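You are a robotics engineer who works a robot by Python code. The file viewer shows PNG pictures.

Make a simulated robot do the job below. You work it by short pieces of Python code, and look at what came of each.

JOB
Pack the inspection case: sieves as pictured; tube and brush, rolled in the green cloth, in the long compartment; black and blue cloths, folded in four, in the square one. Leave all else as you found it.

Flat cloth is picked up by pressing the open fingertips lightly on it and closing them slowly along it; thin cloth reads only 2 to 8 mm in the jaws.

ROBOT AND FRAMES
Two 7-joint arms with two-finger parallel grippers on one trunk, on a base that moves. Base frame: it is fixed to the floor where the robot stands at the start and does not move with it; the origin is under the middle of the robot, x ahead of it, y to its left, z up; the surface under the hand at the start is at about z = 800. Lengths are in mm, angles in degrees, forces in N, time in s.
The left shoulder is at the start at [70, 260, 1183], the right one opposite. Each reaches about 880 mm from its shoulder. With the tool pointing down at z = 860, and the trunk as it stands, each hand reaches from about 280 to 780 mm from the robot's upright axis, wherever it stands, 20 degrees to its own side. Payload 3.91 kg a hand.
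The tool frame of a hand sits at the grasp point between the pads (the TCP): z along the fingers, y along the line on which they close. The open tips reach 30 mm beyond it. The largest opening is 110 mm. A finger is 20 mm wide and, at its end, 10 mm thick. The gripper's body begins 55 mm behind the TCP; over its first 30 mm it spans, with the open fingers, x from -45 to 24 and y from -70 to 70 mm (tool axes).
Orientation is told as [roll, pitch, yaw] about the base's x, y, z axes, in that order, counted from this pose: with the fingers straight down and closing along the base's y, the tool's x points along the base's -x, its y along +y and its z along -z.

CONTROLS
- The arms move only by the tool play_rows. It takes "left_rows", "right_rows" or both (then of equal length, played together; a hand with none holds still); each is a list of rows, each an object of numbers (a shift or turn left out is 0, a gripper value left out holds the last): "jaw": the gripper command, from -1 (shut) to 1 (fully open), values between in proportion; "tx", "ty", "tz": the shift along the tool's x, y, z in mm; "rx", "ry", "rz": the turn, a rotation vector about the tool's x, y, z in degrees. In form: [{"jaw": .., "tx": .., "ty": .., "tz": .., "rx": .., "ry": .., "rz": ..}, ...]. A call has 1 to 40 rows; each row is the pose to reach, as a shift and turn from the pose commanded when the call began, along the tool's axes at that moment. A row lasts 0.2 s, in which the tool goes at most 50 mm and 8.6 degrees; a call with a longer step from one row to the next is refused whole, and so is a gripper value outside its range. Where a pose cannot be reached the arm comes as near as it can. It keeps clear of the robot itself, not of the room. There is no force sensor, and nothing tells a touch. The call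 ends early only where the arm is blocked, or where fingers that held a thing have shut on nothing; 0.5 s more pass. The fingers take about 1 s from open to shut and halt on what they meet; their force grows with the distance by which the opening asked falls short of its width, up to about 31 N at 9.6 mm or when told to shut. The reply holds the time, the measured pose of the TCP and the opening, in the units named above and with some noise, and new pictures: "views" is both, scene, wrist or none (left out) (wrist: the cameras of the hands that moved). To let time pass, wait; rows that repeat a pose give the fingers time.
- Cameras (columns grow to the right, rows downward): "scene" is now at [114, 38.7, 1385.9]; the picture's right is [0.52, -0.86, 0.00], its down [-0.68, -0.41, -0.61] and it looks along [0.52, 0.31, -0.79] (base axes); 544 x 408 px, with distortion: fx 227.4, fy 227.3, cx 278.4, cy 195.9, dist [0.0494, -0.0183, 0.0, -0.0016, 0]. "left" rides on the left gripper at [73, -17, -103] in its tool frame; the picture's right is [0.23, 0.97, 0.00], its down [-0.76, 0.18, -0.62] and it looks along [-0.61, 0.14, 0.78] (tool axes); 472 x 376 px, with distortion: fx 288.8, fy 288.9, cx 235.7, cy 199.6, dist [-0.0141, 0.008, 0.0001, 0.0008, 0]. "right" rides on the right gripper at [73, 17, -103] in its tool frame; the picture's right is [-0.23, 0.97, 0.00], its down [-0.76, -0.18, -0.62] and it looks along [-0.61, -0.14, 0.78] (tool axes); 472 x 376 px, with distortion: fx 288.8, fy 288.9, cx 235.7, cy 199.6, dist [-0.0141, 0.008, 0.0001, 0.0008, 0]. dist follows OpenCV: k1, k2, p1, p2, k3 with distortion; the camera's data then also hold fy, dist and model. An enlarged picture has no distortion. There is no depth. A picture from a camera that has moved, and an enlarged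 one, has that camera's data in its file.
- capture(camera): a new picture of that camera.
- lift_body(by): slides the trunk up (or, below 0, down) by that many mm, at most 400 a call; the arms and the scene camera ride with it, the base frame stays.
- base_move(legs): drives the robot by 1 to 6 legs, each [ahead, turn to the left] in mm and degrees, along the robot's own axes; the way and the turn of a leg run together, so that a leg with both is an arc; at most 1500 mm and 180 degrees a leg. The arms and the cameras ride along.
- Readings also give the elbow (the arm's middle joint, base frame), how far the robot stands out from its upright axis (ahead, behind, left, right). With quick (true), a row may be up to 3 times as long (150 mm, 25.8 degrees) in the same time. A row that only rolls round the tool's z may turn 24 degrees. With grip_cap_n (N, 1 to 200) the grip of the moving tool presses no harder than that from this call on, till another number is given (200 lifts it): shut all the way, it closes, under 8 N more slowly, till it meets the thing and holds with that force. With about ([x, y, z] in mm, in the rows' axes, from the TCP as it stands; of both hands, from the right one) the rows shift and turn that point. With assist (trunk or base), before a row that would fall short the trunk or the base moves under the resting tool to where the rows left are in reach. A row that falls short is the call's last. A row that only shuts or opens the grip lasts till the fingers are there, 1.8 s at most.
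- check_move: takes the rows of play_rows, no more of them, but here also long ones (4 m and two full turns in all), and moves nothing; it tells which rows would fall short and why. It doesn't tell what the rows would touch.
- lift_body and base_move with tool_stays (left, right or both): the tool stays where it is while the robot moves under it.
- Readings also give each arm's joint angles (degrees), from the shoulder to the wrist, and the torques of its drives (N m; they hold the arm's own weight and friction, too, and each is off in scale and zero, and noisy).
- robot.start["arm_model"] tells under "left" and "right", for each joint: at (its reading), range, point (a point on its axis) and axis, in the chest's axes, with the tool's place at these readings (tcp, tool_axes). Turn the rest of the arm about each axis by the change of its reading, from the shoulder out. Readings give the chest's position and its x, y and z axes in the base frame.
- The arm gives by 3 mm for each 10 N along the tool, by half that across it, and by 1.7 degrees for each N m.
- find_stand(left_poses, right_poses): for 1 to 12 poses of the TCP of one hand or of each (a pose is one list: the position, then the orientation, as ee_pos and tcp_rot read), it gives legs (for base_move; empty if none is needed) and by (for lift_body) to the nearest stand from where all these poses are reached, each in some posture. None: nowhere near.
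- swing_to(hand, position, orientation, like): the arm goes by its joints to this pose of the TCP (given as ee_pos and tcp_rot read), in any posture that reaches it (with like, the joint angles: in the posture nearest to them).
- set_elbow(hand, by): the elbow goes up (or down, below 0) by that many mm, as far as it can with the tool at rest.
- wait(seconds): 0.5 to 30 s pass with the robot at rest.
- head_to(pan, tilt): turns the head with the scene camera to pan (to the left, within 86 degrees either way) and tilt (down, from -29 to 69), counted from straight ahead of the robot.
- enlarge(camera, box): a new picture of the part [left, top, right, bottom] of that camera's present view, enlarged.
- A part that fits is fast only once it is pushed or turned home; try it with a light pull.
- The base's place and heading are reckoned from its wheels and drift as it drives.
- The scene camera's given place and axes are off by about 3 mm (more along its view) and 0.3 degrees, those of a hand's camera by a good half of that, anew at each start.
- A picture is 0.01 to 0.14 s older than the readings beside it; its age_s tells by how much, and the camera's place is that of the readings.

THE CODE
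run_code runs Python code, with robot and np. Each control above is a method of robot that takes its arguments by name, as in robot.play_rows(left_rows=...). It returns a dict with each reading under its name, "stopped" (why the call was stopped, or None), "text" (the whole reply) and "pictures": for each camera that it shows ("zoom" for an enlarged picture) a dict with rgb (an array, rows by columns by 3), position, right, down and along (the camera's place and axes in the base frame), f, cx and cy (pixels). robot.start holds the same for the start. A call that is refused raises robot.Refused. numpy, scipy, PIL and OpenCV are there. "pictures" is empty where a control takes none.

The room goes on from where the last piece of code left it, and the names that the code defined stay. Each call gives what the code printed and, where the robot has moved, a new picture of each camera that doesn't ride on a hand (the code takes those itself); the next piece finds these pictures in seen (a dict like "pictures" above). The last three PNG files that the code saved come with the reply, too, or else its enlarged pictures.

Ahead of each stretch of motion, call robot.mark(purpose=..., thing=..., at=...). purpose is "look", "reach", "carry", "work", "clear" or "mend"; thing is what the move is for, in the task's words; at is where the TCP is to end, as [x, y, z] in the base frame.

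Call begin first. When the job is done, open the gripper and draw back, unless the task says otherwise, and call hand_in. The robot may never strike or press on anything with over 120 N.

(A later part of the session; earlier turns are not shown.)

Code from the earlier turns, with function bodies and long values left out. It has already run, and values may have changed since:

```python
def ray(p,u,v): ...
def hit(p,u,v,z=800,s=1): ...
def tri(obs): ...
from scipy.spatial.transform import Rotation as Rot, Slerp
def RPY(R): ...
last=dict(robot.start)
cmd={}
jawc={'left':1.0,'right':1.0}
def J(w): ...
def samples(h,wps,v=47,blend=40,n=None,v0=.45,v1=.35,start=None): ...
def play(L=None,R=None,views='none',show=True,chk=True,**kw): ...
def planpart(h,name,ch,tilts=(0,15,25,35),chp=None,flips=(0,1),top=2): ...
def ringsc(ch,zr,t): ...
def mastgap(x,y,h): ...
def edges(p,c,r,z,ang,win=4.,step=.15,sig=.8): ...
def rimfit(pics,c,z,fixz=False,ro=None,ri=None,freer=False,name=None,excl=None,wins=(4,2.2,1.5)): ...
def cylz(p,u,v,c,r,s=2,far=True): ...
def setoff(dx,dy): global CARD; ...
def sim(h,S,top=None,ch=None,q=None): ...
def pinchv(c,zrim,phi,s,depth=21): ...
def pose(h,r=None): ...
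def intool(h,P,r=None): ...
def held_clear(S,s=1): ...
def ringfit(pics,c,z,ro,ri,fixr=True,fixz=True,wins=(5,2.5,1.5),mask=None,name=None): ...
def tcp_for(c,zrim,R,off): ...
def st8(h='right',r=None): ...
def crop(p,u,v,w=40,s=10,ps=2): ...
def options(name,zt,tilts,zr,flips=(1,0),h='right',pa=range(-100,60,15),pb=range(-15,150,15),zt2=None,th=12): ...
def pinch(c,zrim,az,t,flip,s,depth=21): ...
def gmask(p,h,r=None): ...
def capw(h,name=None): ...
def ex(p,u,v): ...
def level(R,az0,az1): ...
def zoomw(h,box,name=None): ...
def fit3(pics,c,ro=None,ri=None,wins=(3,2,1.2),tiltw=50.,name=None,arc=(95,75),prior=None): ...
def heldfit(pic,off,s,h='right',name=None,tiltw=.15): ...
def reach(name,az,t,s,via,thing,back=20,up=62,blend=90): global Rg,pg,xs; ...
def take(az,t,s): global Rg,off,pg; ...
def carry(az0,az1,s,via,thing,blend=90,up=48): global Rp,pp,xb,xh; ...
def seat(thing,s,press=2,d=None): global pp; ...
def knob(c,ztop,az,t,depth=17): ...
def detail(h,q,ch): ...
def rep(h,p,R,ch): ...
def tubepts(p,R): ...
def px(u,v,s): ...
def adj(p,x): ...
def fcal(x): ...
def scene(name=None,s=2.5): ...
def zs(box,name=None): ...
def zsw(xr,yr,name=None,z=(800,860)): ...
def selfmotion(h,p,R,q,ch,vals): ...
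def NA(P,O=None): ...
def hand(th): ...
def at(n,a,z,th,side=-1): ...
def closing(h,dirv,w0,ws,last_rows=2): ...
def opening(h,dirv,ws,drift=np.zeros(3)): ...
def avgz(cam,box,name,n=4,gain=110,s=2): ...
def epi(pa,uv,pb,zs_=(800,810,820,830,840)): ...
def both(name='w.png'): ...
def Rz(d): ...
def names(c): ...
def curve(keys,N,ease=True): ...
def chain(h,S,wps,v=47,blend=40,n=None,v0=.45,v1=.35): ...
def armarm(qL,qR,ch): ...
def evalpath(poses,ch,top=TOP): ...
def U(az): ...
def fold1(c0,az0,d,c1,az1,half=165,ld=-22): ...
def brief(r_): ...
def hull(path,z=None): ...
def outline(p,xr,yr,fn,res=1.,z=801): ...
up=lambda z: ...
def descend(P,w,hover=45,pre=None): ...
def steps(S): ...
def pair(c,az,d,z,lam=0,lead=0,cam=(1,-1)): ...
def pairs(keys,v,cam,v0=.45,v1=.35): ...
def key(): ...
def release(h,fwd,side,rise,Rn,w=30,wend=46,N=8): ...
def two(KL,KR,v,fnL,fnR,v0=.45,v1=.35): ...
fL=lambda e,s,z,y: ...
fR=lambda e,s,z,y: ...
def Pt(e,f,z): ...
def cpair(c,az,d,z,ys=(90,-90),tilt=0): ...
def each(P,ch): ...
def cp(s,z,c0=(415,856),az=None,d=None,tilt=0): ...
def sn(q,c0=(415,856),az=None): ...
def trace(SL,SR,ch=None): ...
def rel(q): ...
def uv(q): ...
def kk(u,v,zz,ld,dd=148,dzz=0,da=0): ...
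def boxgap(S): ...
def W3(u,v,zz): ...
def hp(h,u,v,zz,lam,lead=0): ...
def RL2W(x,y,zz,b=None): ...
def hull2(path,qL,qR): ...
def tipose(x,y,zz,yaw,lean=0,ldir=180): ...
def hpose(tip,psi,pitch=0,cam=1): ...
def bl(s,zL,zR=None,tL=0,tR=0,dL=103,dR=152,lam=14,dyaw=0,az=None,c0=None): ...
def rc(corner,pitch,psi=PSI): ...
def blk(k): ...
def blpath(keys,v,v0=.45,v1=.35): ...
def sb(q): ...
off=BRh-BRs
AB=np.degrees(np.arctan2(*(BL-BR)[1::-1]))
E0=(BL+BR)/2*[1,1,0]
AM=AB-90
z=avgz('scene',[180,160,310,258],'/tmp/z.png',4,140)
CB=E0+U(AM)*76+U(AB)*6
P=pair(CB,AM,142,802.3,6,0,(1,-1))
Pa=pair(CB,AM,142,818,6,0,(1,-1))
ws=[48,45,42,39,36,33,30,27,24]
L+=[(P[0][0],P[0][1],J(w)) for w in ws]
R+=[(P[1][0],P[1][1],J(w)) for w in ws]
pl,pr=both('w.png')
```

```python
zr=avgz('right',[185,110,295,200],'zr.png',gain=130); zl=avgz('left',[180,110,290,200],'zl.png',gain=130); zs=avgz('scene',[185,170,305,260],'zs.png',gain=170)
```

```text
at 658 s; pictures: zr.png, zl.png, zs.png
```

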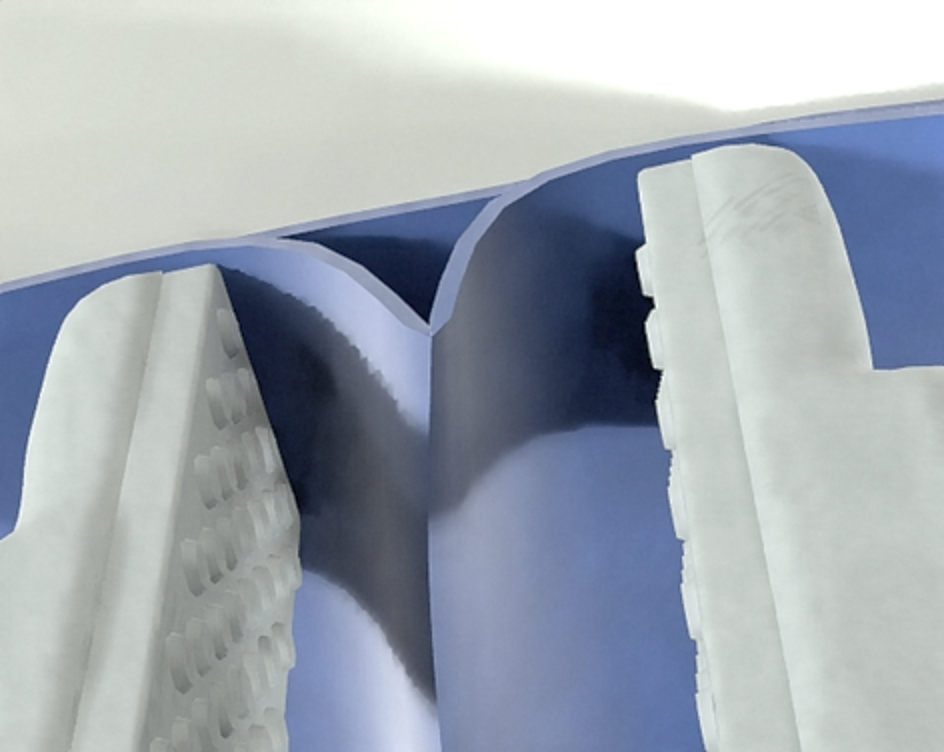

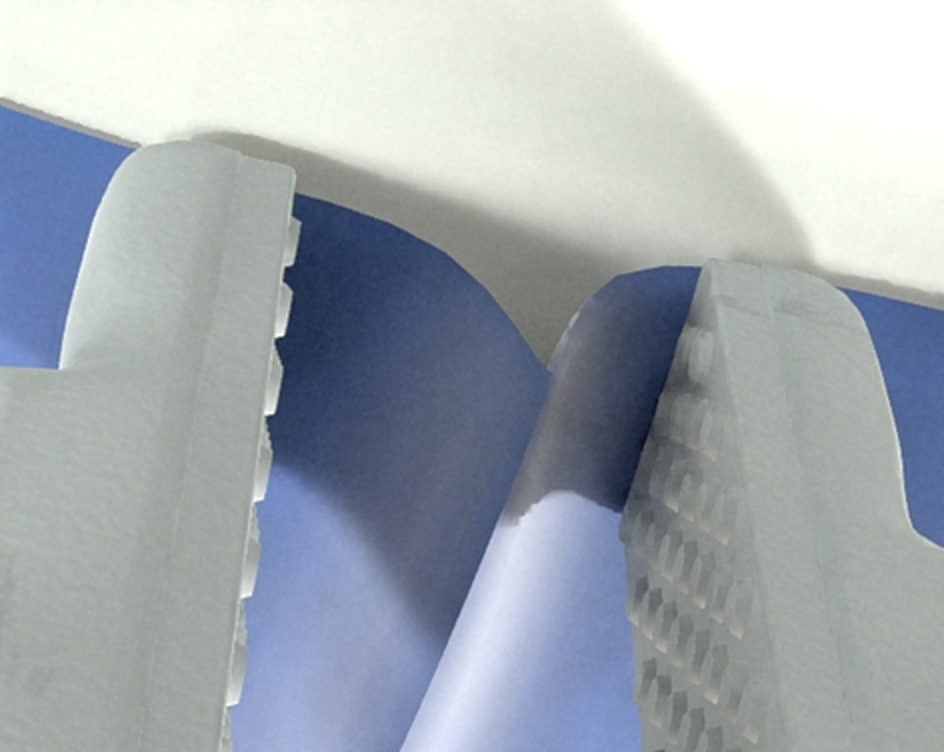

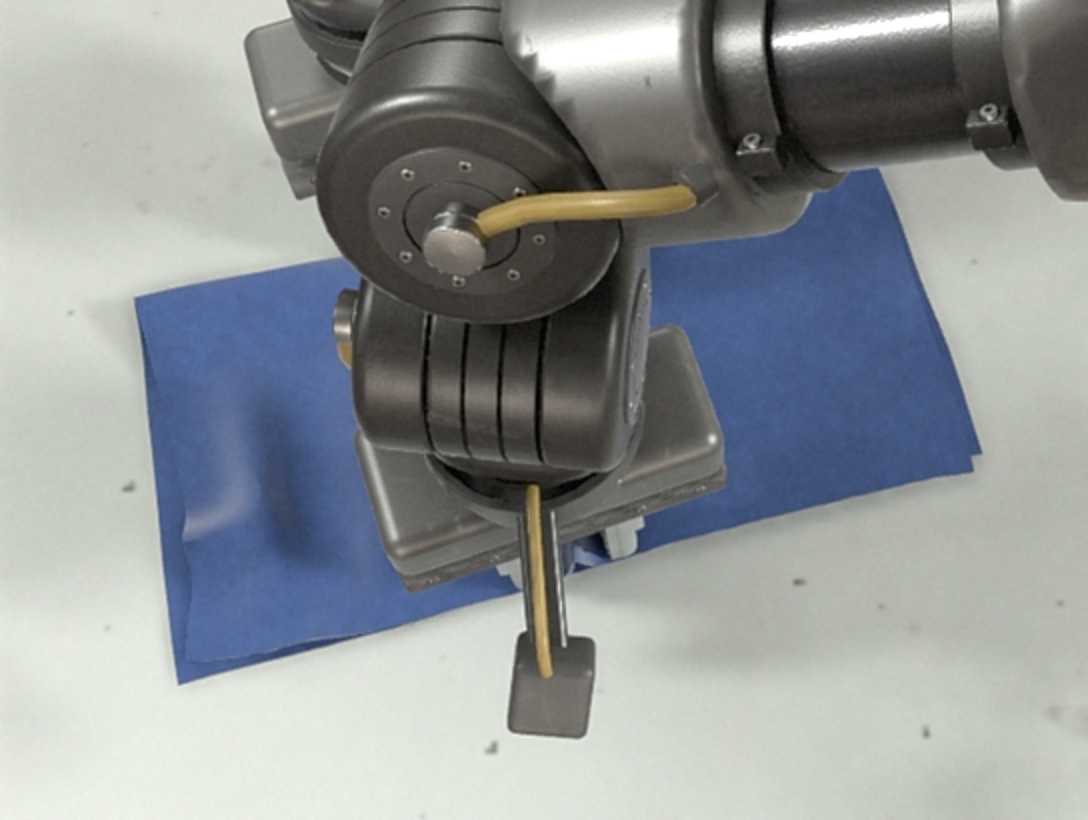

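```python
ws=[21,18,15,12,9,6,0,0]
L=[(P[0][0],P[0][1],J(w)) for w in ws]; R=[(P[1][0],P[1][1],J(w)) for w in ws]
play(L,R,show=False); print(last['left_width'],last['right_width'])
robot.mark(purpose='work',thing='blue cloth',at=(P[1][0]+up(24)).round().tolist())
L,R=pairs([(CB[0],CB[1],AM,142,802.3,6,6,0,0),(CB[0],CB[1],AM,142,826,6,6,0,0)],7,(1,-1))
play(L,R); pl,pr=both('w.png'); zr=avgz('right',[150,50,330,200],'zr.png',gain=130); zs=avgz('scene',[185,170,305,260],'zs.png',gain=170)
```

```text
3.7 2.6
t 662.1 stopped None
  left [488.6, 966.3, 854.8] [0.1, -6.1, -158.3] w 3.7 elb [369.0, 1133.0, 1216.0] q [71.1, 14.0, -102.7, 64.9, -68.6, -3.6, -18.4]
  right [351.9, 910.5, 855.5] [0.2, -5.9, 21.8] w 2.6 elb [350.0, 677.0, 1190.9] q [66.2, -15.2, -106.7, 72.7, -70.8, -24.3, 157.1]
  chest [-46.0, 800.4, 1343.3] base [-46.9, 802.1, 1.2]
at 662 s; pictures: scene, w.png, zr.png, zs.png
```

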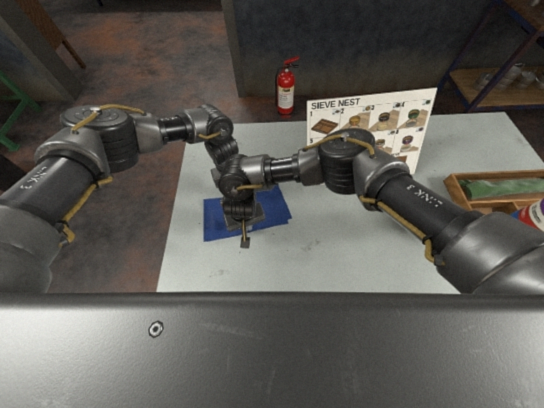

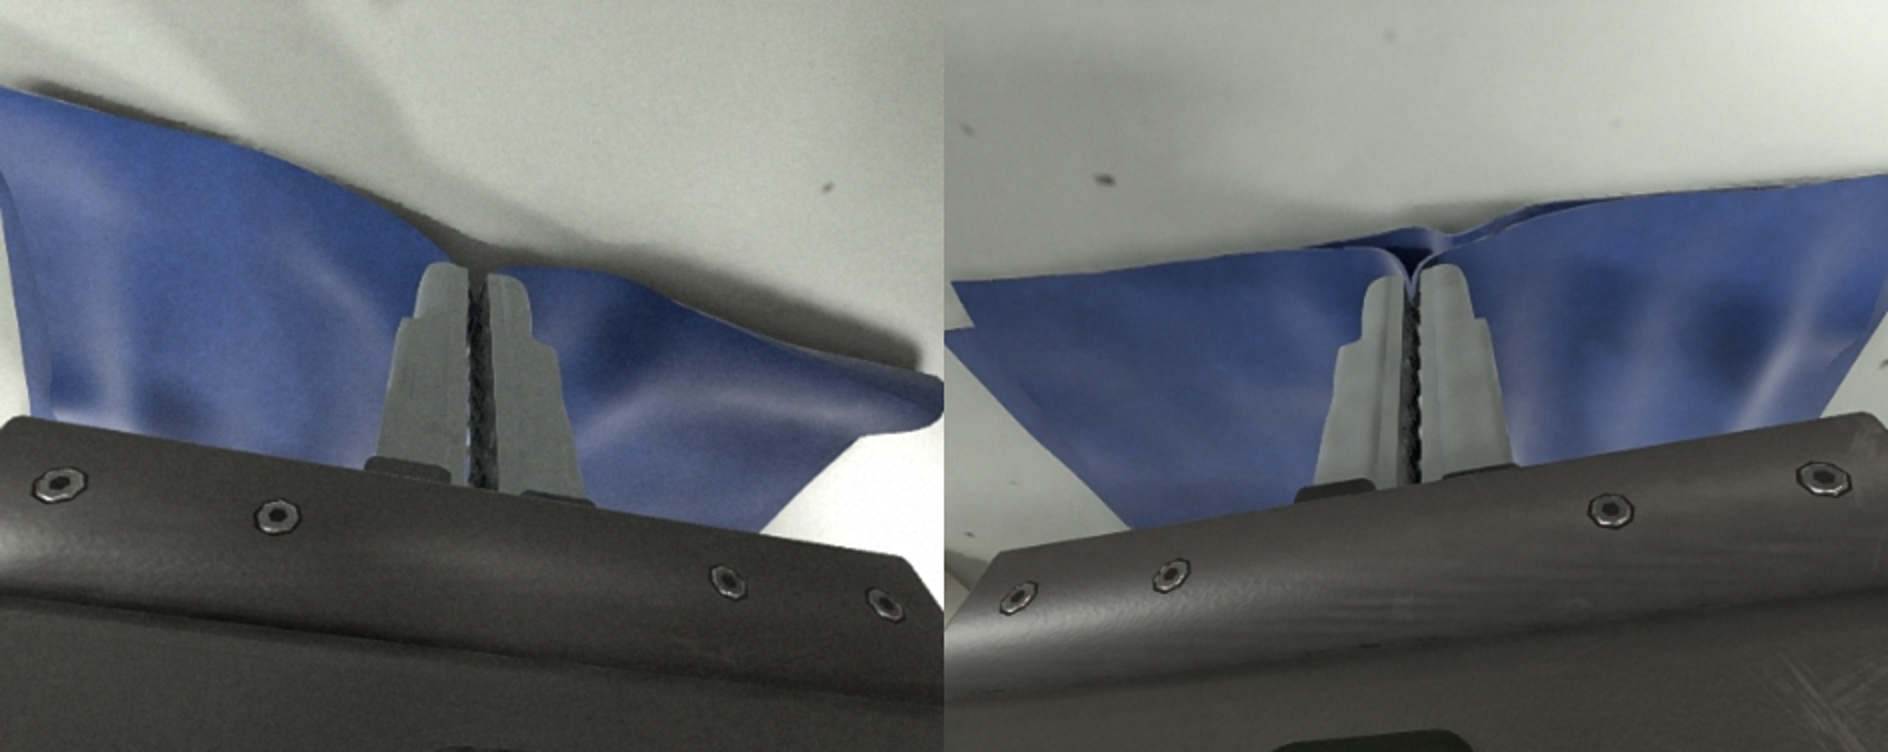

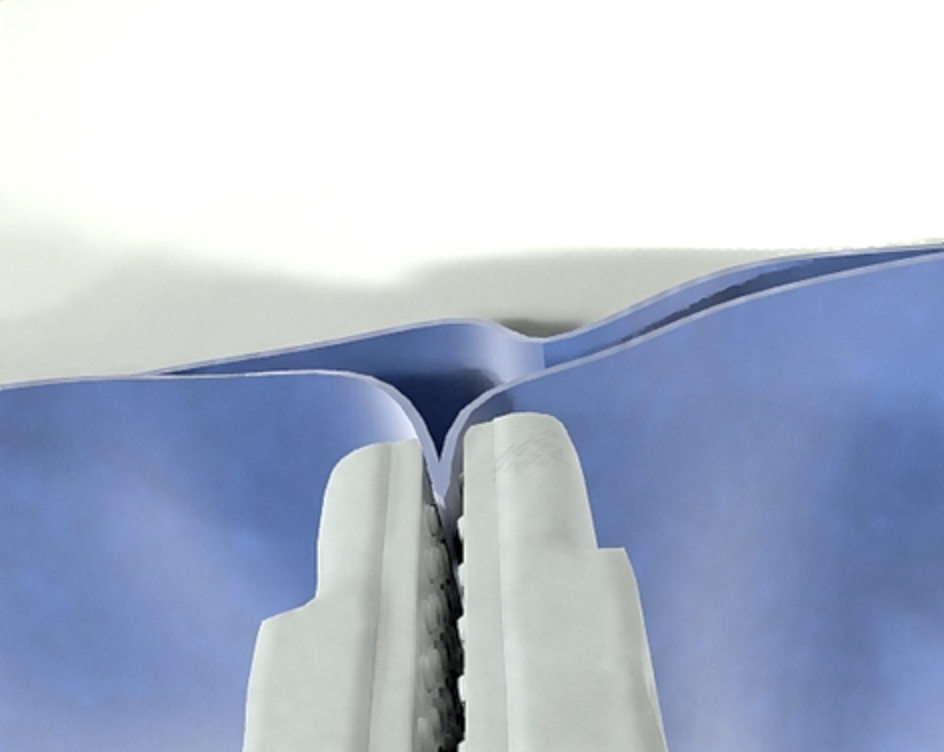

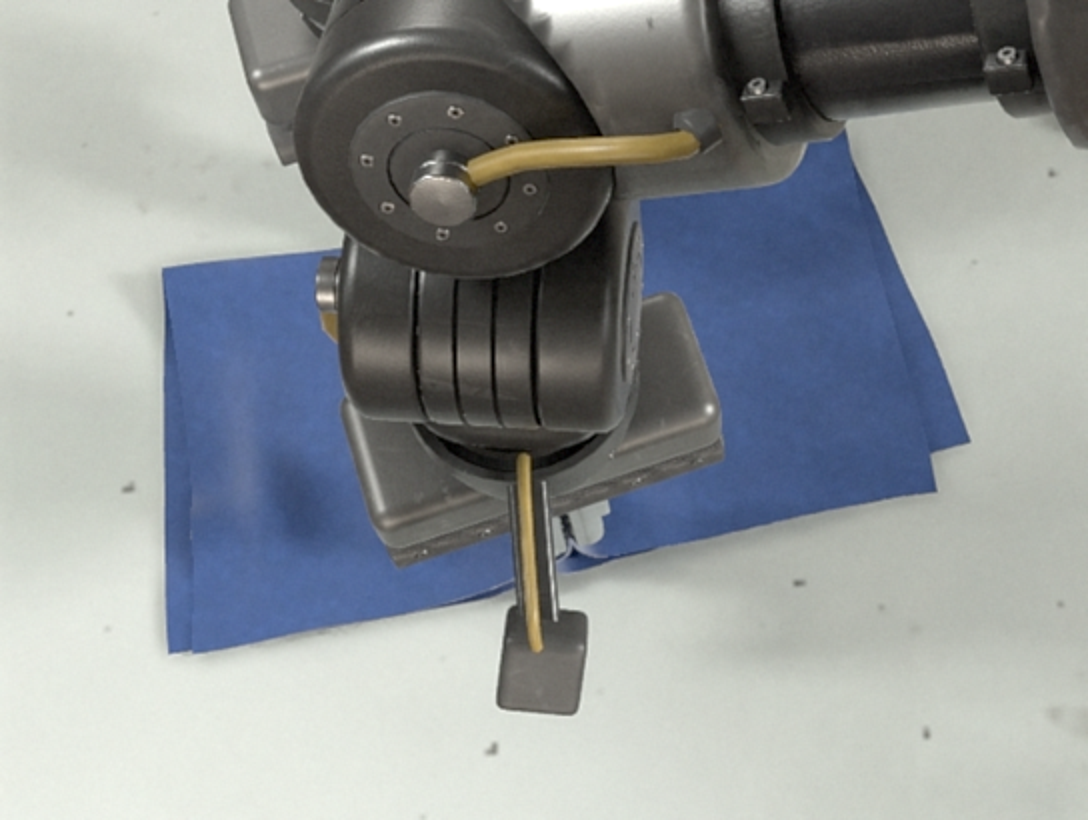

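```python
def hits(p,u,v,s0,sc=2):
    o,d=ray(p,(u+.5)/sc-.5,(v+.5)/sc-.5); e=U(AM); t=(s0-(o-E0)@e)/(d@e); return sb(o+t*d)
for uv_ in [(150,375),(300,345),(450,320),(540,340),(640,305),(740,268),(900,248)]:
    print(uv_, sb(hit(zr,*uv_,801.5,2)), hits(zr,*uv_,-6),hits(zr,*uv_,-9))
print('top',hits(zr,440,470,-6),hits(zr,440,500,-6))
for uv_ in [(168,653),(192,652),(936,491),(970,442),(163,268),(846,135)]: print(uv_, sb(hit(zs,*uv_,802,2)))
```

```text
(150, 375) [ -6. -26. 802.] [ -6. -26. 801.] [ -9. -24. 807.]
(300, 345) [ -5.  -8. 802.] [ -6.  -8. 803.] [ -9.  -7. 808.]
(450, 320) [ -4.   9. 802.] [ -6.   9. 805.] [ -9.  10. 810.]
(540, 340) [  0.  18. 802.] [ -6.  19. 813.] [ -9.  19. 819.]
(640, 305) [ -1.  30. 802.] [ -6.  30. 811.] [ -9.  29. 816.]
(740, 268) [ -3.  41. 802.] [ -6.  41. 808.] [ -9.  40. 813.]
(900, 248) [ -1.  58. 802.] [ -6.  56. 811.] [ -9.  55. 817.]
top [ -6.   8. 833.] [ -6.   7. 838.]
(168, 653) [ 15. 159. 802.]
(192, 652) [ 12. 150. 802.]
(936, 491) [ -23. -128.  802.]
(970, 442) [  -9. -148.  802.]
(163, 268) [175. 129. 802.]
(846, 135) [ 139. -152.  802.]
at 662 s; pictures: none, as the robot has not moved
```

```python
robot.mark(purpose='work',thing='blue cloth',at=(P[1][0]+up(48)).round().tolist())
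C2=CB+U(AB)*3
L,R=pairs([(CB[0],CB[1],AM,142,826,6,6,0,0),(C2[0],C2[1],AM-1,141,848,6,6,0,3)],8,(1,-1))
play(L,R); pl,pr=both('w.png'); zr=avgz('right',[150,50,330,200],'zr.png',gain=130); zs=avgz('scene',[185,170,305,260],'zs.png',gain=170)
```

```text
t 663.6 stopped None
  left [487.4, 967.8, 876.5] [0.1, -6.0, -159.3] w 3.7 elb [371.0, 1142.0, 1229.0] q [73.0, 15.5, -101.6, 69.1, -70.8, -3.8, -16.9]
  right [351.0, 914.4, 880.4] [0.2, -5.9, 20.9] w 2.6 elb [355.0, 679.0, 1203.0] q [68.1, -15.4, -104.2, 75.5, -74.6, -23.9, 161.0]
  chest [-45.7, 800.4, 1343.3] base [-46.9, 802.1, 1.2]
at 665 s; pictures: scene, w.png, zr.png, zs.png
```

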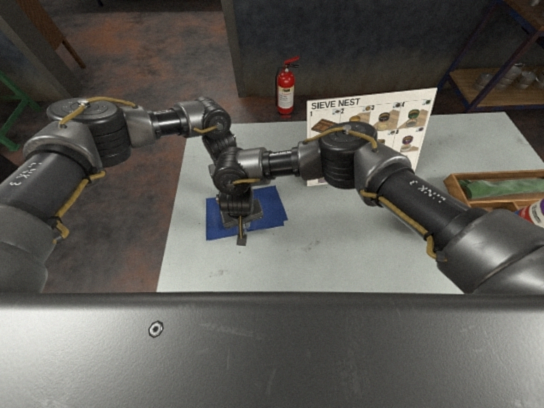

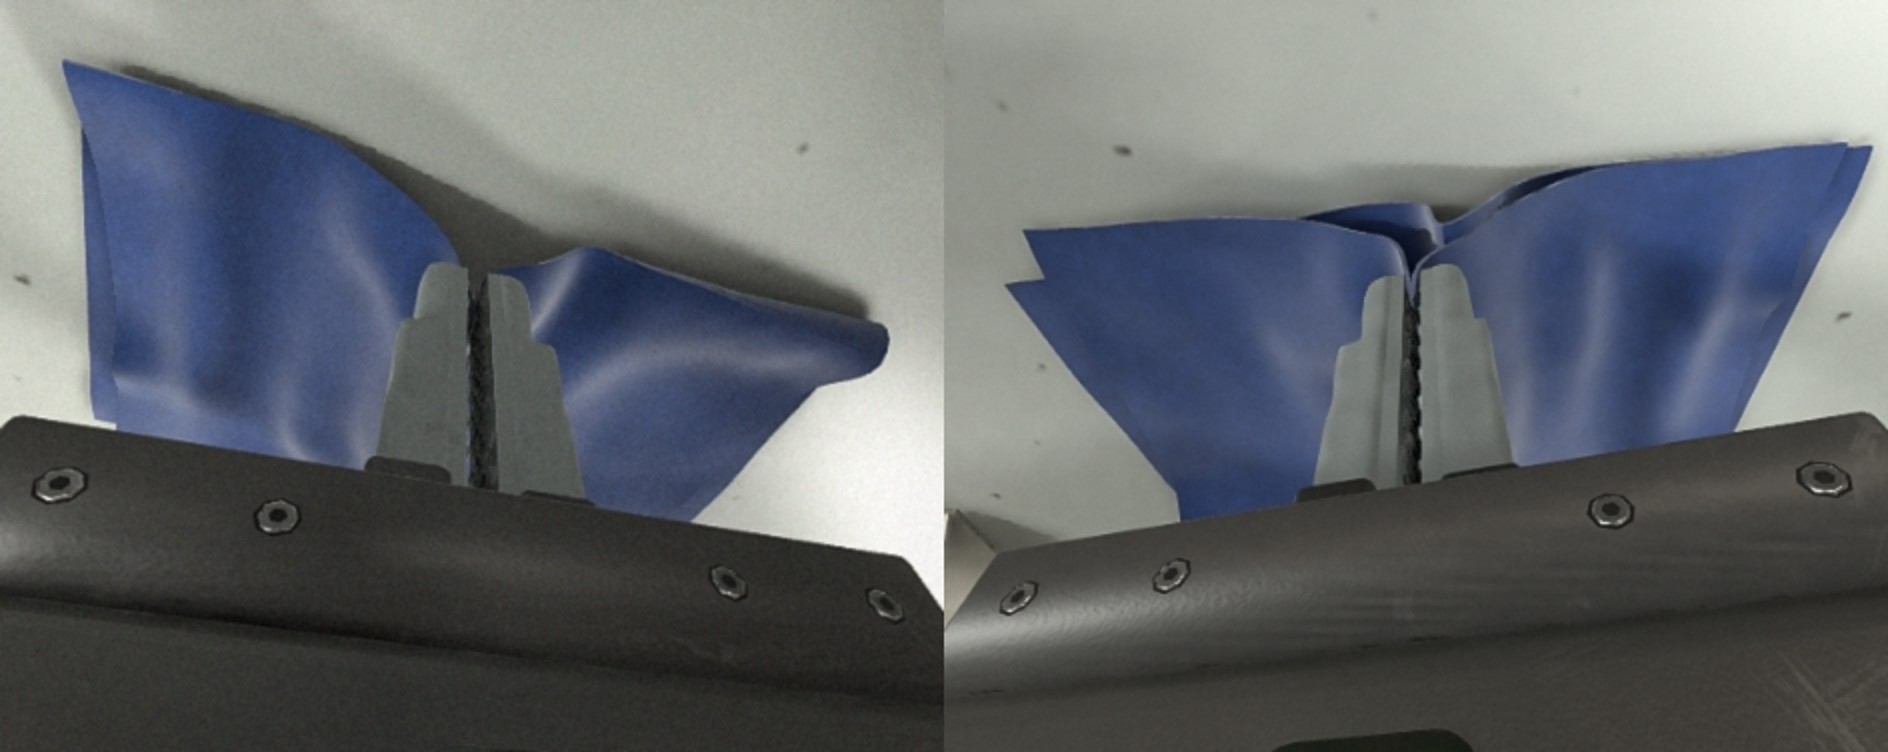

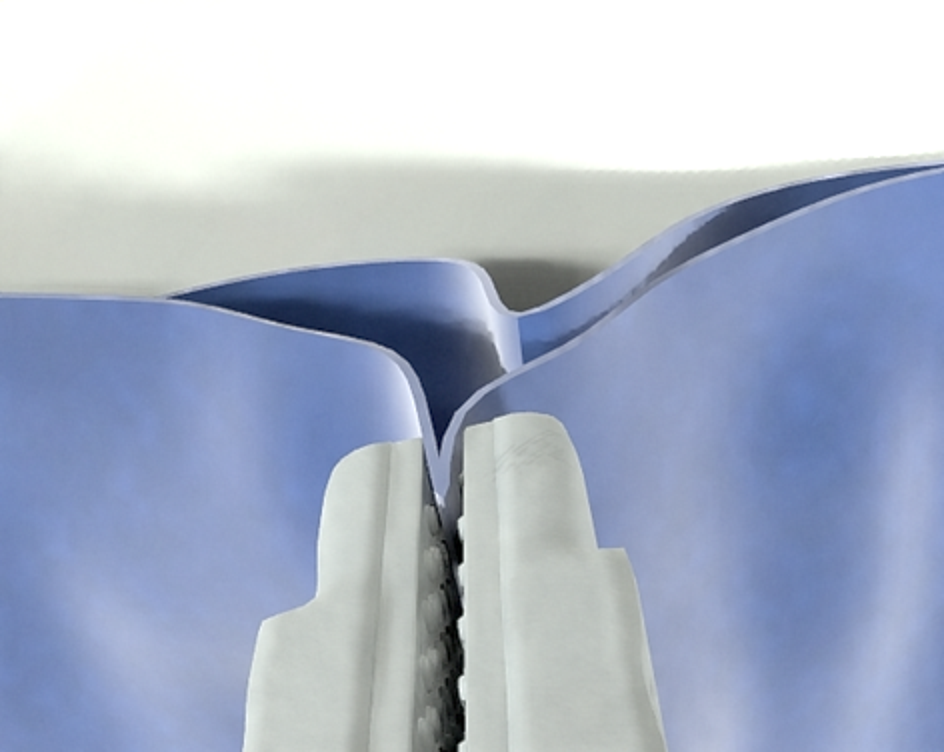

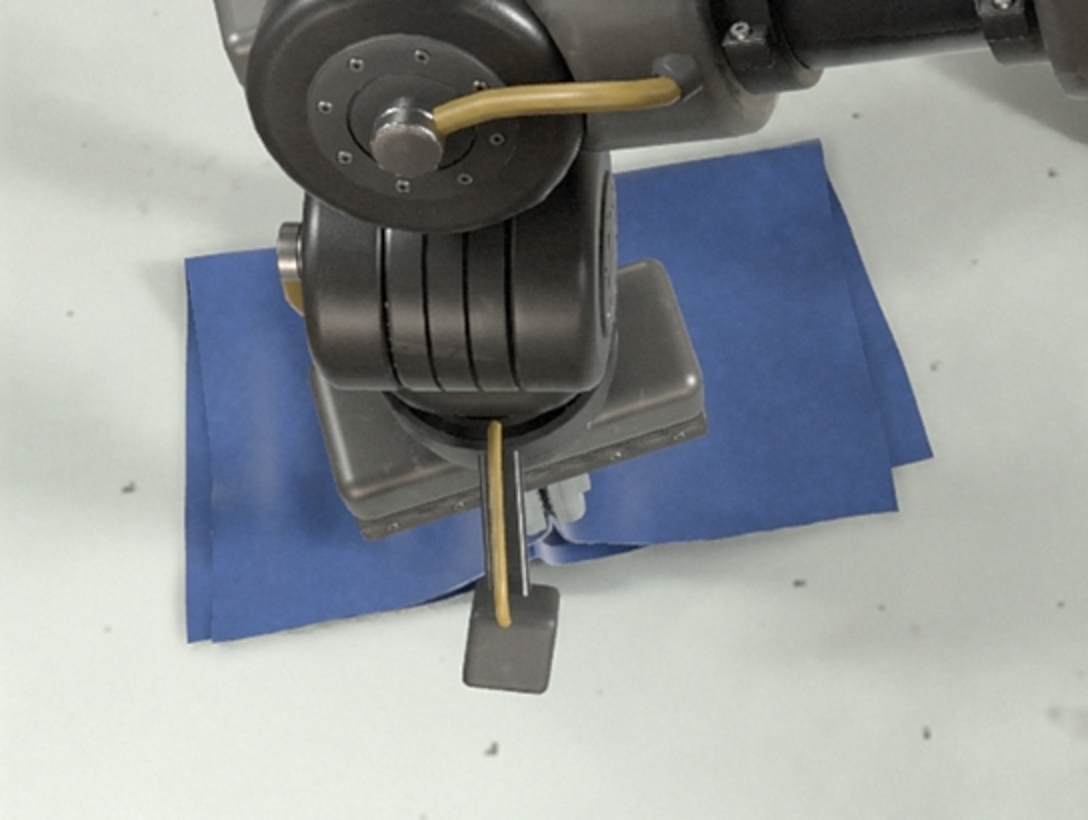

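```python
X,e=tri([(zr,515,315,2),(zs,533,540,2)]); print(sb(X),e)
for uv_ in [(180,297),(320,268),(440,260),(480,268),(515,315),(580,285),(660,232),(740,195),(860,170)]:
    print(uv_, sb(hit(zr,*uv_,801.5,2)), hits(zr,*uv_,-6),hits(zr,*uv_,-9))
for uv_ in [(188,641),(214,642),(898,511),(932,456),(186,259),(820,141)]: print(uv_, sb(hit(zs,*uv_,802,2)))
print(sb(cmd['right'][0]+30*cmd['right'][1][:,2]),sb(cmd['left'][0]+30*cmd['left'][1][:,2]))
zl=avgz('left',[150,70,330,220],'zl.png',gain=130)
```

```text
[  8.  20. 808.] [1.1, 1.1]
(180, 297) [ -3. -22. 802.] [ -6. -20. 808.] [ -9. -18. 815.]
(320, 268) [ -2.  -3. 802.] [ -6.  -2. 810.] [ -9.  -1. 816.]
(440, 260) [  1.  12. 802.] [ -6.  13. 816.] [ -9.  14. 822.]
(480, 268) [  3.  16. 802.] [ -6.  18. 820.] [ -9.  18. 826.]
(515, 315) [ 10.  19. 802.] [ -6.  21. 833.] [ -9.  21. 839.]
(580, 285) [  8.  28. 802.] [ -6.  28. 830.] [ -9.  28. 836.]
(660, 232) [  4.  39. 802.] [ -6.  38. 822.] [ -9.  37. 828.]
(740, 195) [  2.  49. 802.] [ -6.  47. 818.] [ -9.  47. 824.]
(860, 170) [  2.  64. 802.] [ -6.  60. 819.] [ -9.  59. 826.]
(188, 641) [ 17. 151. 802.]
(214, 642) [ 13. 142. 802.]
(898, 511) [ -26. -112.  802.]
(932, 456) [  -9. -132.  802.]
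(186, 259) [176. 120. 802.]
(820, 141) [ 140. -140.  802.]
[  6.  10. 851.] [146.   8. 848.]
at 665 s; pictures: zl.png
```

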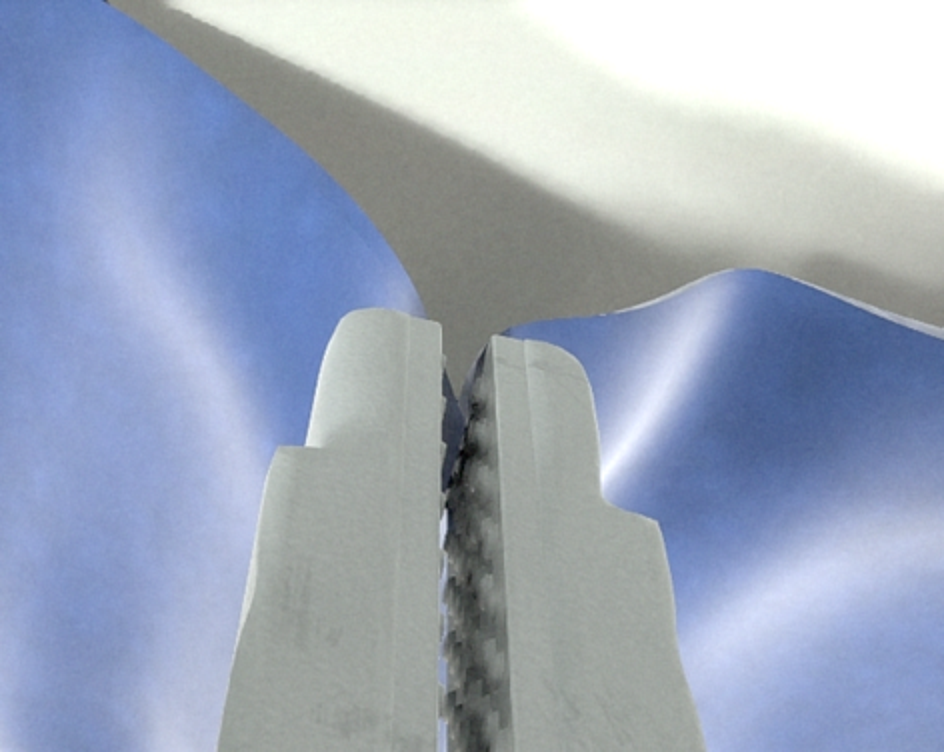

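```python
def rb(s,lat,z,daz=-4,lam=6):
    q=E0+U(AM)*s+U(AB)*lat; return tipose(q[0],q[1],z,AM+daz,lam,AM+daz+180)
print(rb(6,10,851,-1)[0],cmd['right'][0], Rot.from_matrix(rb(6,10,851,-1)[1].T@cmd['right'][1]).magnitude())
robot.mark(purpose='reach',thing='blue cloth',at=rb(9,18,806)[0].round().tolist())
R=[rb(6,12,847,-1.5)+(-1.,),rb(6,14,843,-2)+(J(10),),rb(6,15,841,-2.5)+(J(25),),rb(7,16,840,-3)+(J(42),),rb(7,17,838,-3.5)+(J(58),),rb(8,17,834)+(J(60),),rb(8,17,827)+(J(60),),rb(9,17,820)+(J(60),),rb(9,17,814)+(J(60),)]
L=[cmd['left']+(-1.,)]*len(R)
print(min(t[0] for t in trace(L,R)))
play(None,R); pl,pr=both('w.png'); zr=avgz('right',[150,70,330,220],'zr.png',gain=130)
```

```text
[351.4 915.4 880.8] [350.8 915.4 880.8] 1.2945063434972674e-17
55
t 667.0 stopped None
  left [487.3, 968.0, 876.5] [0.1, -6.0, -159.3] w 3.7 elb [371.0, 1142.0, 1229.0] q [73.0, 15.5, -101.6, 69.1, -70.8, -3.8, -16.9]
  right [351.4, 922.6, 843.4] [0.1, -5.7, 18.0] w 59.9 elb [339.0, 691.0, 1181.0] q [64.1, -17.4, -106.5, 67.1, -70.1, -24.8, 157.5]
  chest [-45.9, 800.5, 1343.3] base [-46.9, 802.1, 1.2]
at 667 s; pictures: scene, w.png, zr.png
```

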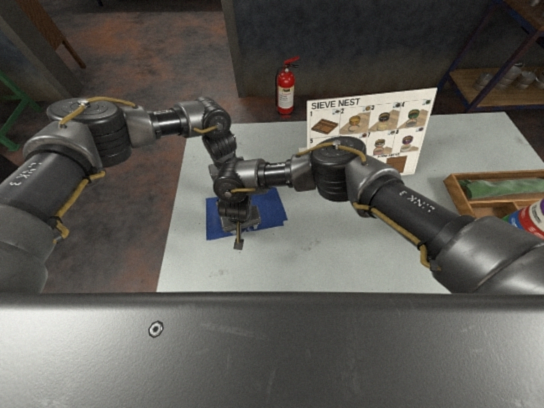

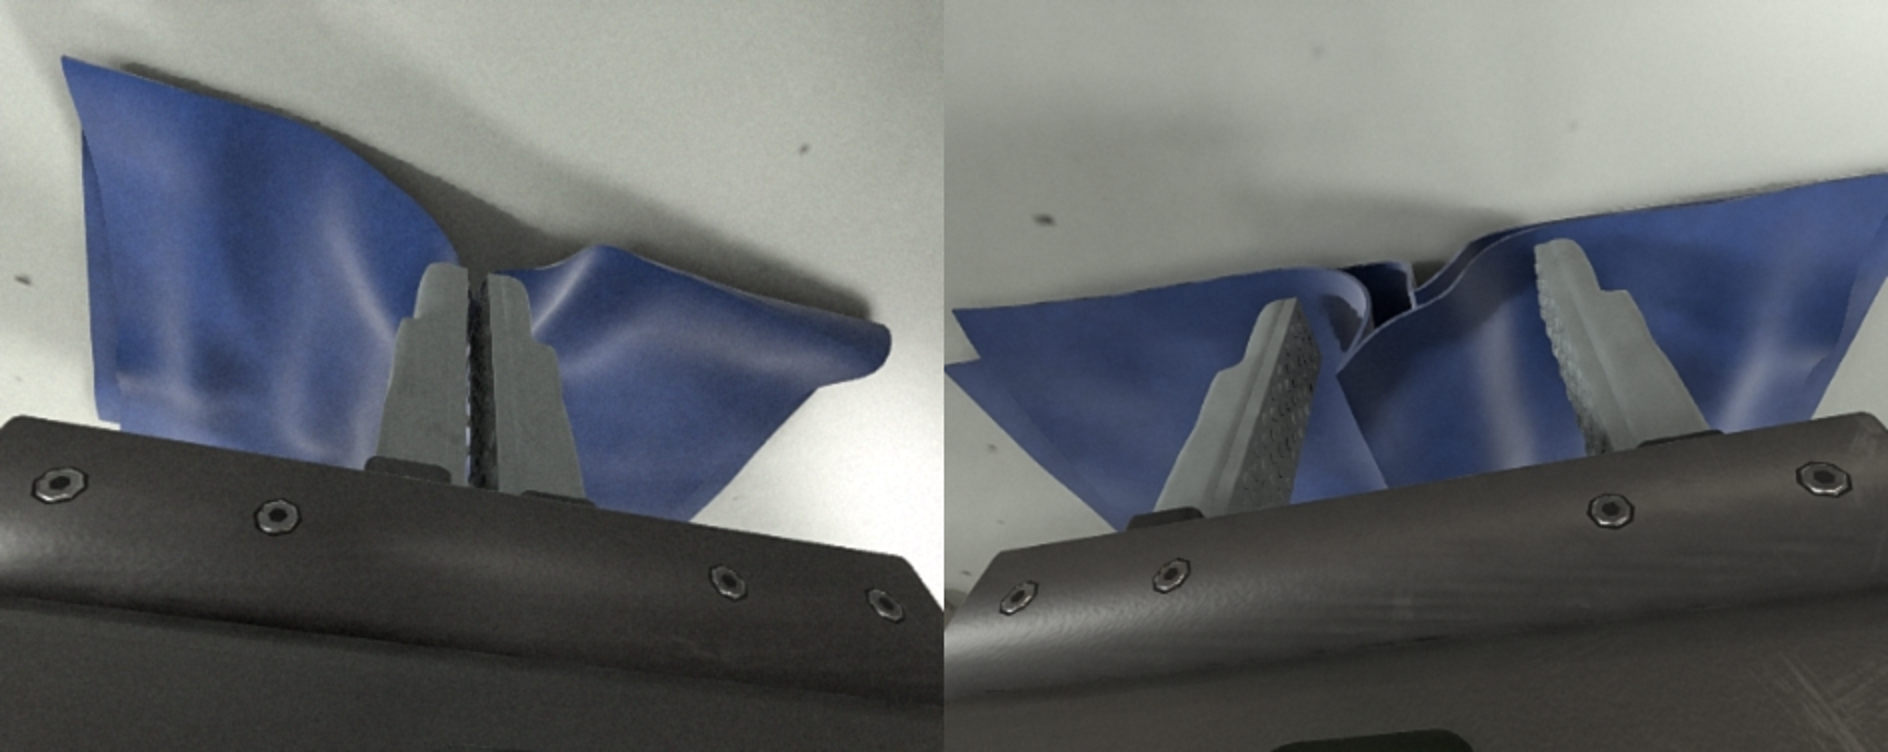

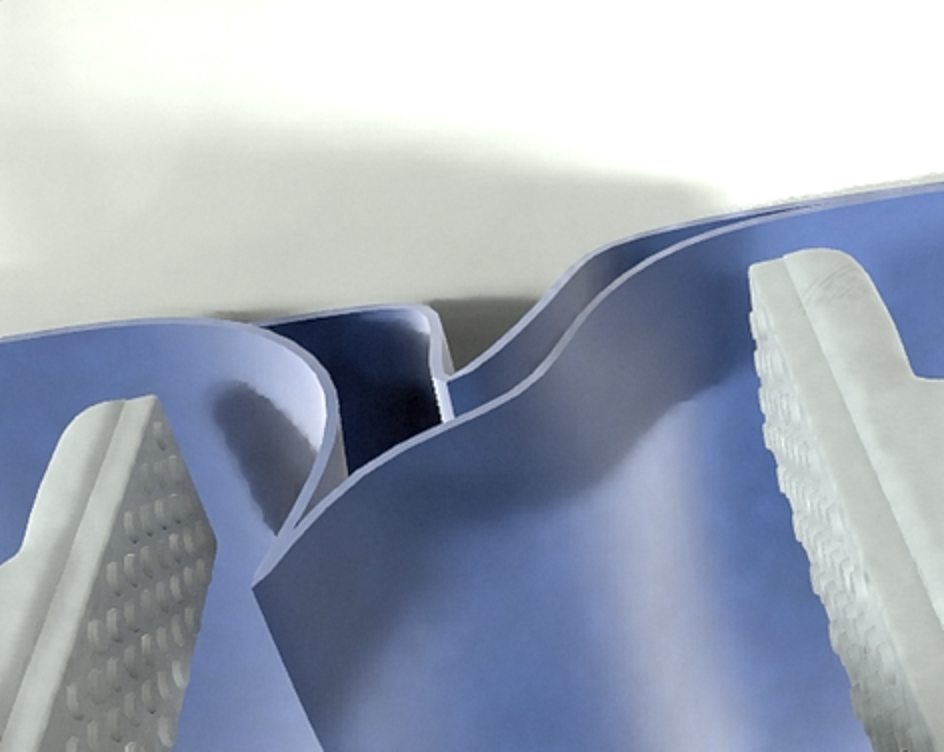

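```python
R=[rb(8,17,810)+(J(58),),rb(7.5,17,807)+(J(55),),rb(7,17,805)+(J(51),)]+[rb(7,17,804.4)+(J(w),) for w in (47,43,39,35,31,27,23,19)]
play(None,R); st8('right'); zr=avgz('right',[175,100,305,210],'zr.png',gain=130)
```

```text
t 671.1 stopped None
  left [487.3, 968.0, 876.5] [0.1, -6.0, -159.3] w 3.7 elb [371.0, 1142.0, 1229.0] q [73.0, 15.5, -101.6, 69.1, -70.8, -3.8, -16.9]
  right [350.0, 921.6, 833.7] [0.1, -5.6, 18.0] w 18.9 elb [336.0, 691.0, 1176.0] q [63.0, -17.5, -107.2, 65.9, -69.0, -25.0, 156.3]
  chest [-45.9, 800.5, 1343.3] base [-46.9, 802.1, 1.2]
  cmd [349.6 922.4 834.2] meas-cmd [ 0.4 -0.8 -0.5] rot err [-0.   0.4  0.1] w 18.9 tq [19.39, -7.0, 4.34, -0.95, -0.03, -0.08, -0.09]
at 671 s; pictures: scene, zr.png
```

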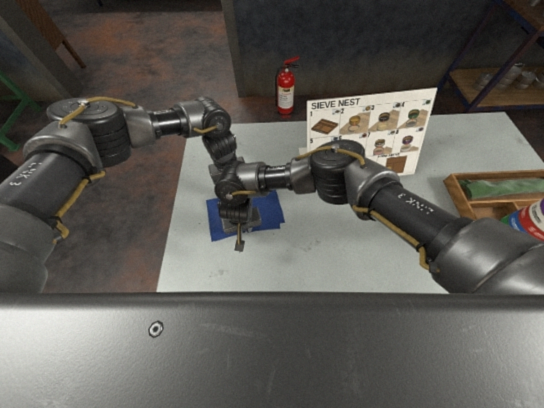

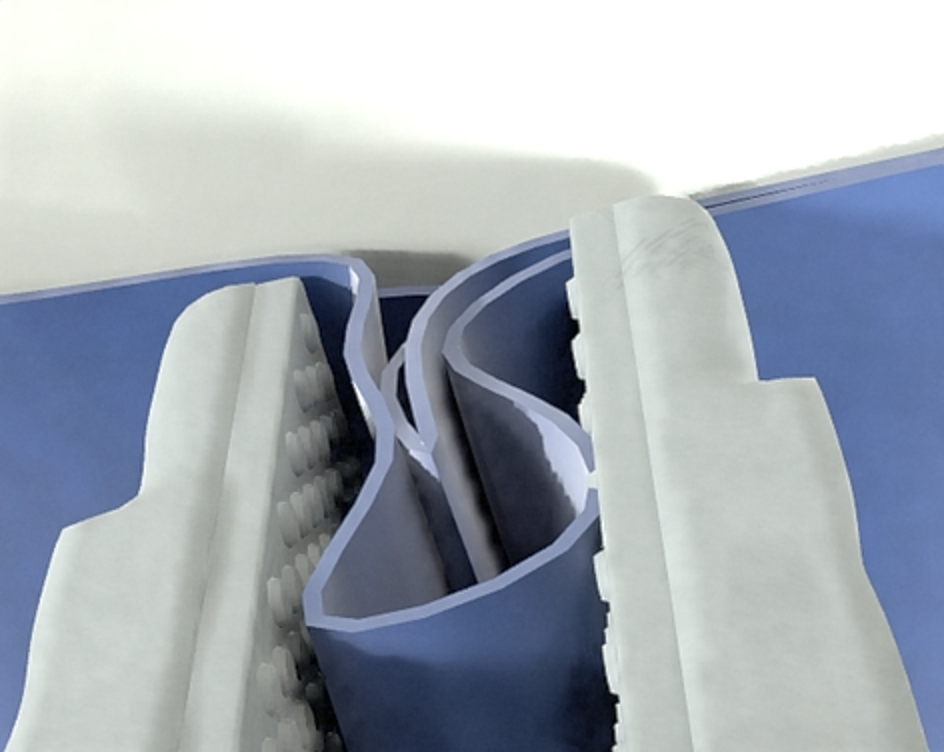

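```python
R=[rb(7,17,804.4)+(J(w),) for w in (16,13,10,7,0,0)]
play(None,R,show=False); print(last['right_width']); zr0=avgz('right',[175,100,305,210],'zr0.png',gain=130)
k0=key(); print(k0)
robot.mark(purpose='carry',thing='blue cloth',at=rb(7,15,860)[0].round().tolist())
c=k0[0]
L,R=pairs([(c[0],c[1],k0[1],k0[2],848,6,6,0,-43.6),(c[0],c[1],k0[1]+1,k0[2]+2,852,6,6,0,-18),(c[0],c[1],k0[1]+3,k0[2]+3,872,6,6,0,-8)],12,(1,-1))
print(np.linalg.norm(L[0][0]-cmd['left'][0]),np.linalg.norm(R[0][0]-cmd['right'][0]))
play(L,R); pl,pr=both('w.png'); zs=avgz('scene',[185,160,305,260],'zs.png',gain=170)
```

```text
11.8
(array([419. , 945.1,   0. ]), np.float64(18.135646871255485), np.float64(139.79432942947932), np.float64(848.0), np.float64(-43.60000000000002))
0.23388031602702675 5.234818556199793
t 675.1 stopped None
  left [486.5, 971.7, 900.4] [-0.3, -6.3, -158.9] w 3.7 elb [373.0, 1151.0, 1242.0] q [75.1, 16.9, -100.2, 72.5, -73.7, -3.3, -14.5]
  right [350.2, 917.6, 893.0] [0.0, -6.0, 20.9] w 11.8 elb [355.0, 680.0, 1206.0] q [68.3, -15.6, -101.7, 76.2, -77.4, -24.6, 161.9]
  chest [-45.8, 800.4, 1343.3] base [-46.9, 802.1, 1.2]
at 675 s; pictures: scene, zr0.png, w.png, zs.png
```

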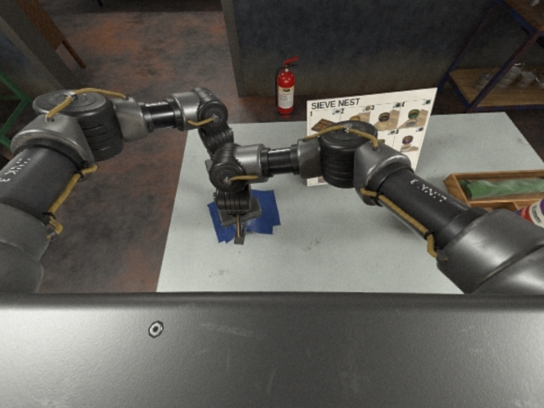

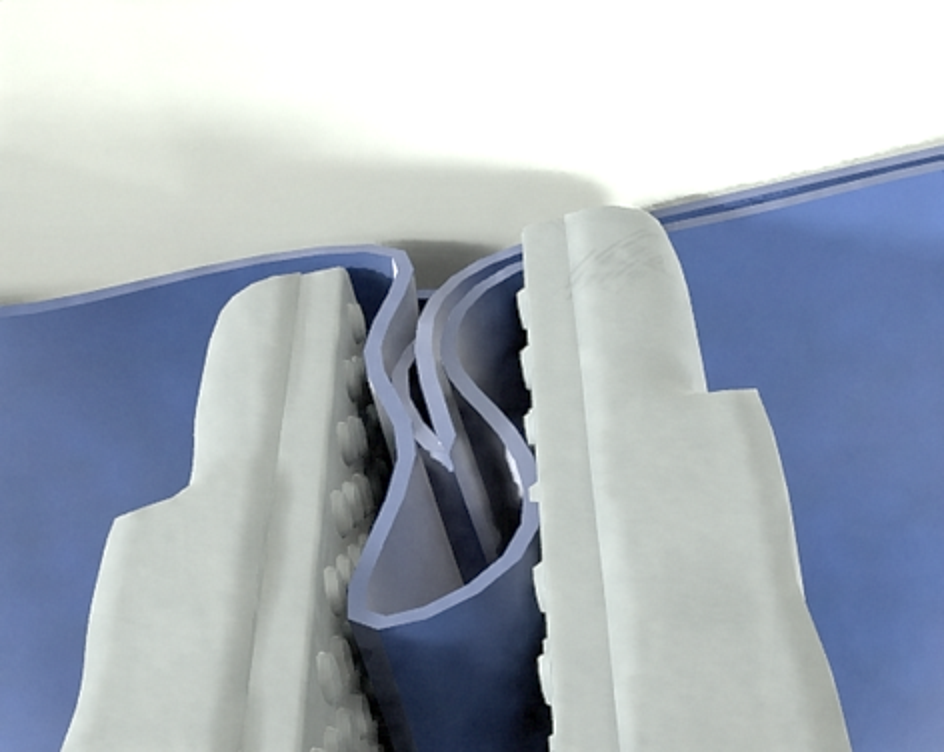

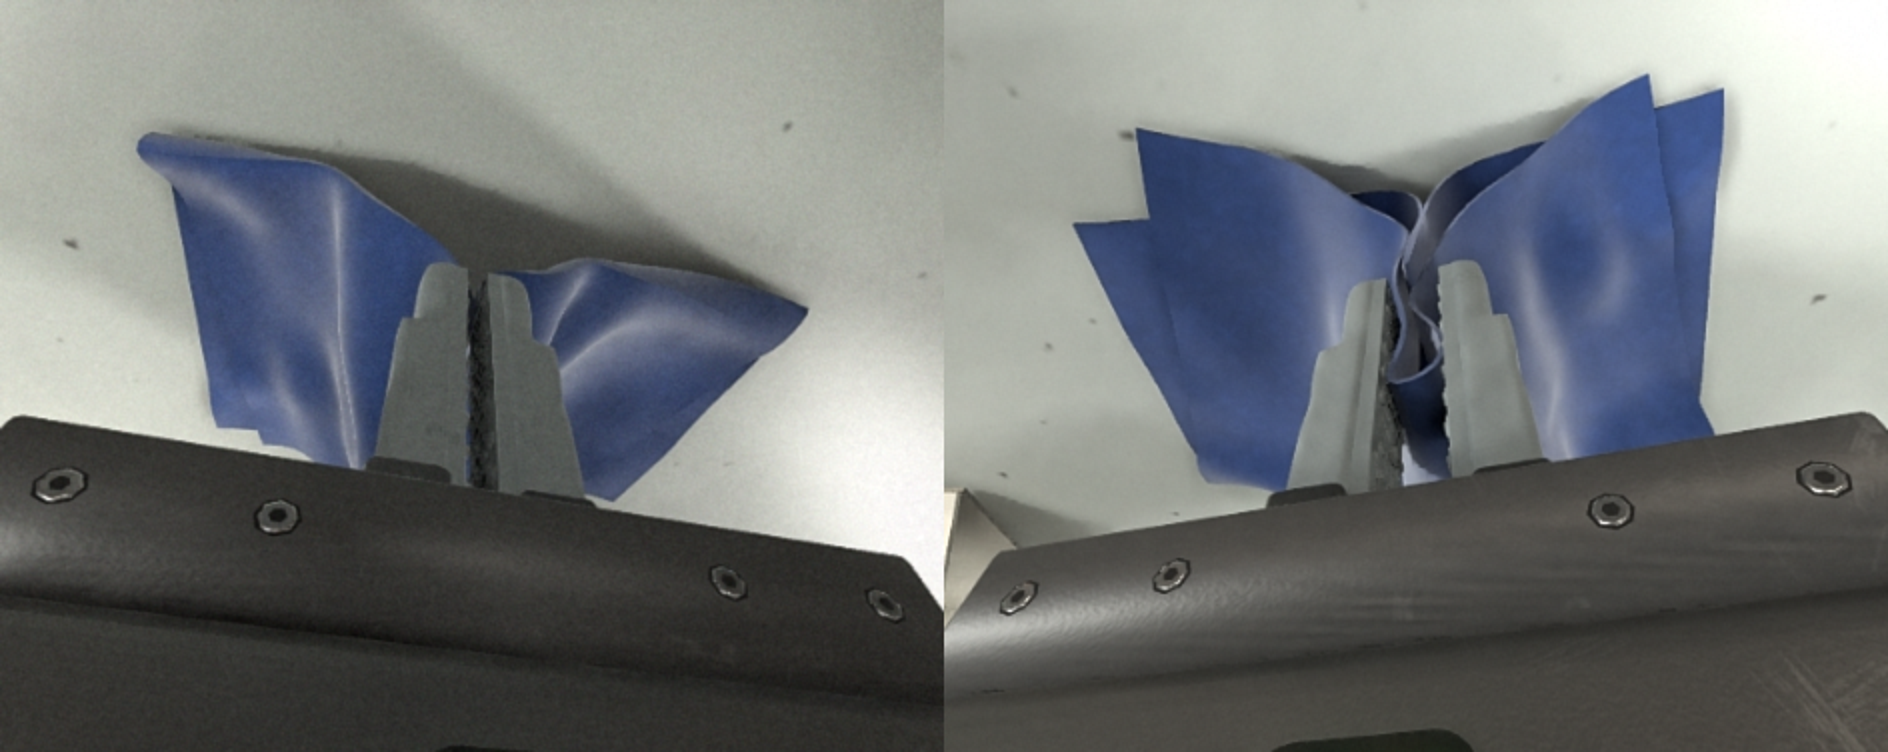

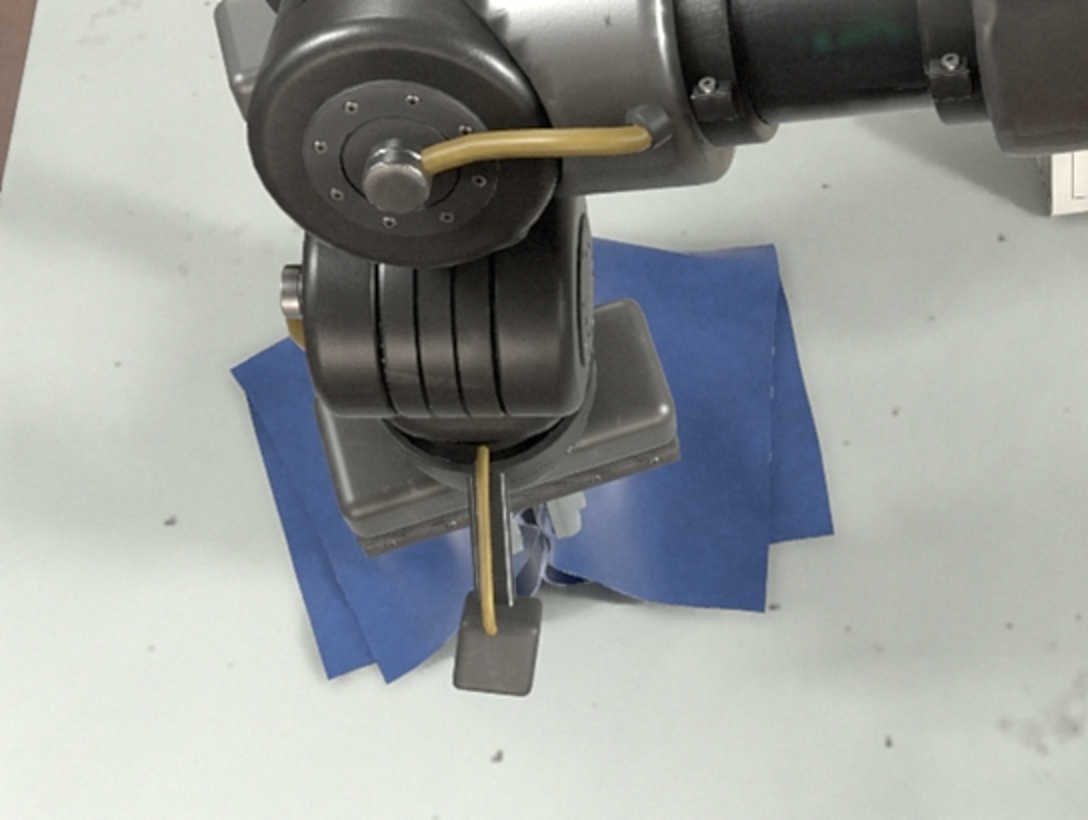

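```python
zr=avgz('right',[175,80,305,210],'zr.png',gain=130); zs2=avgz('scene',[220,212,262,248],'zs2.png',gain=170)
```

```text
at 675 s; pictures: zr.png, zs2.png
```

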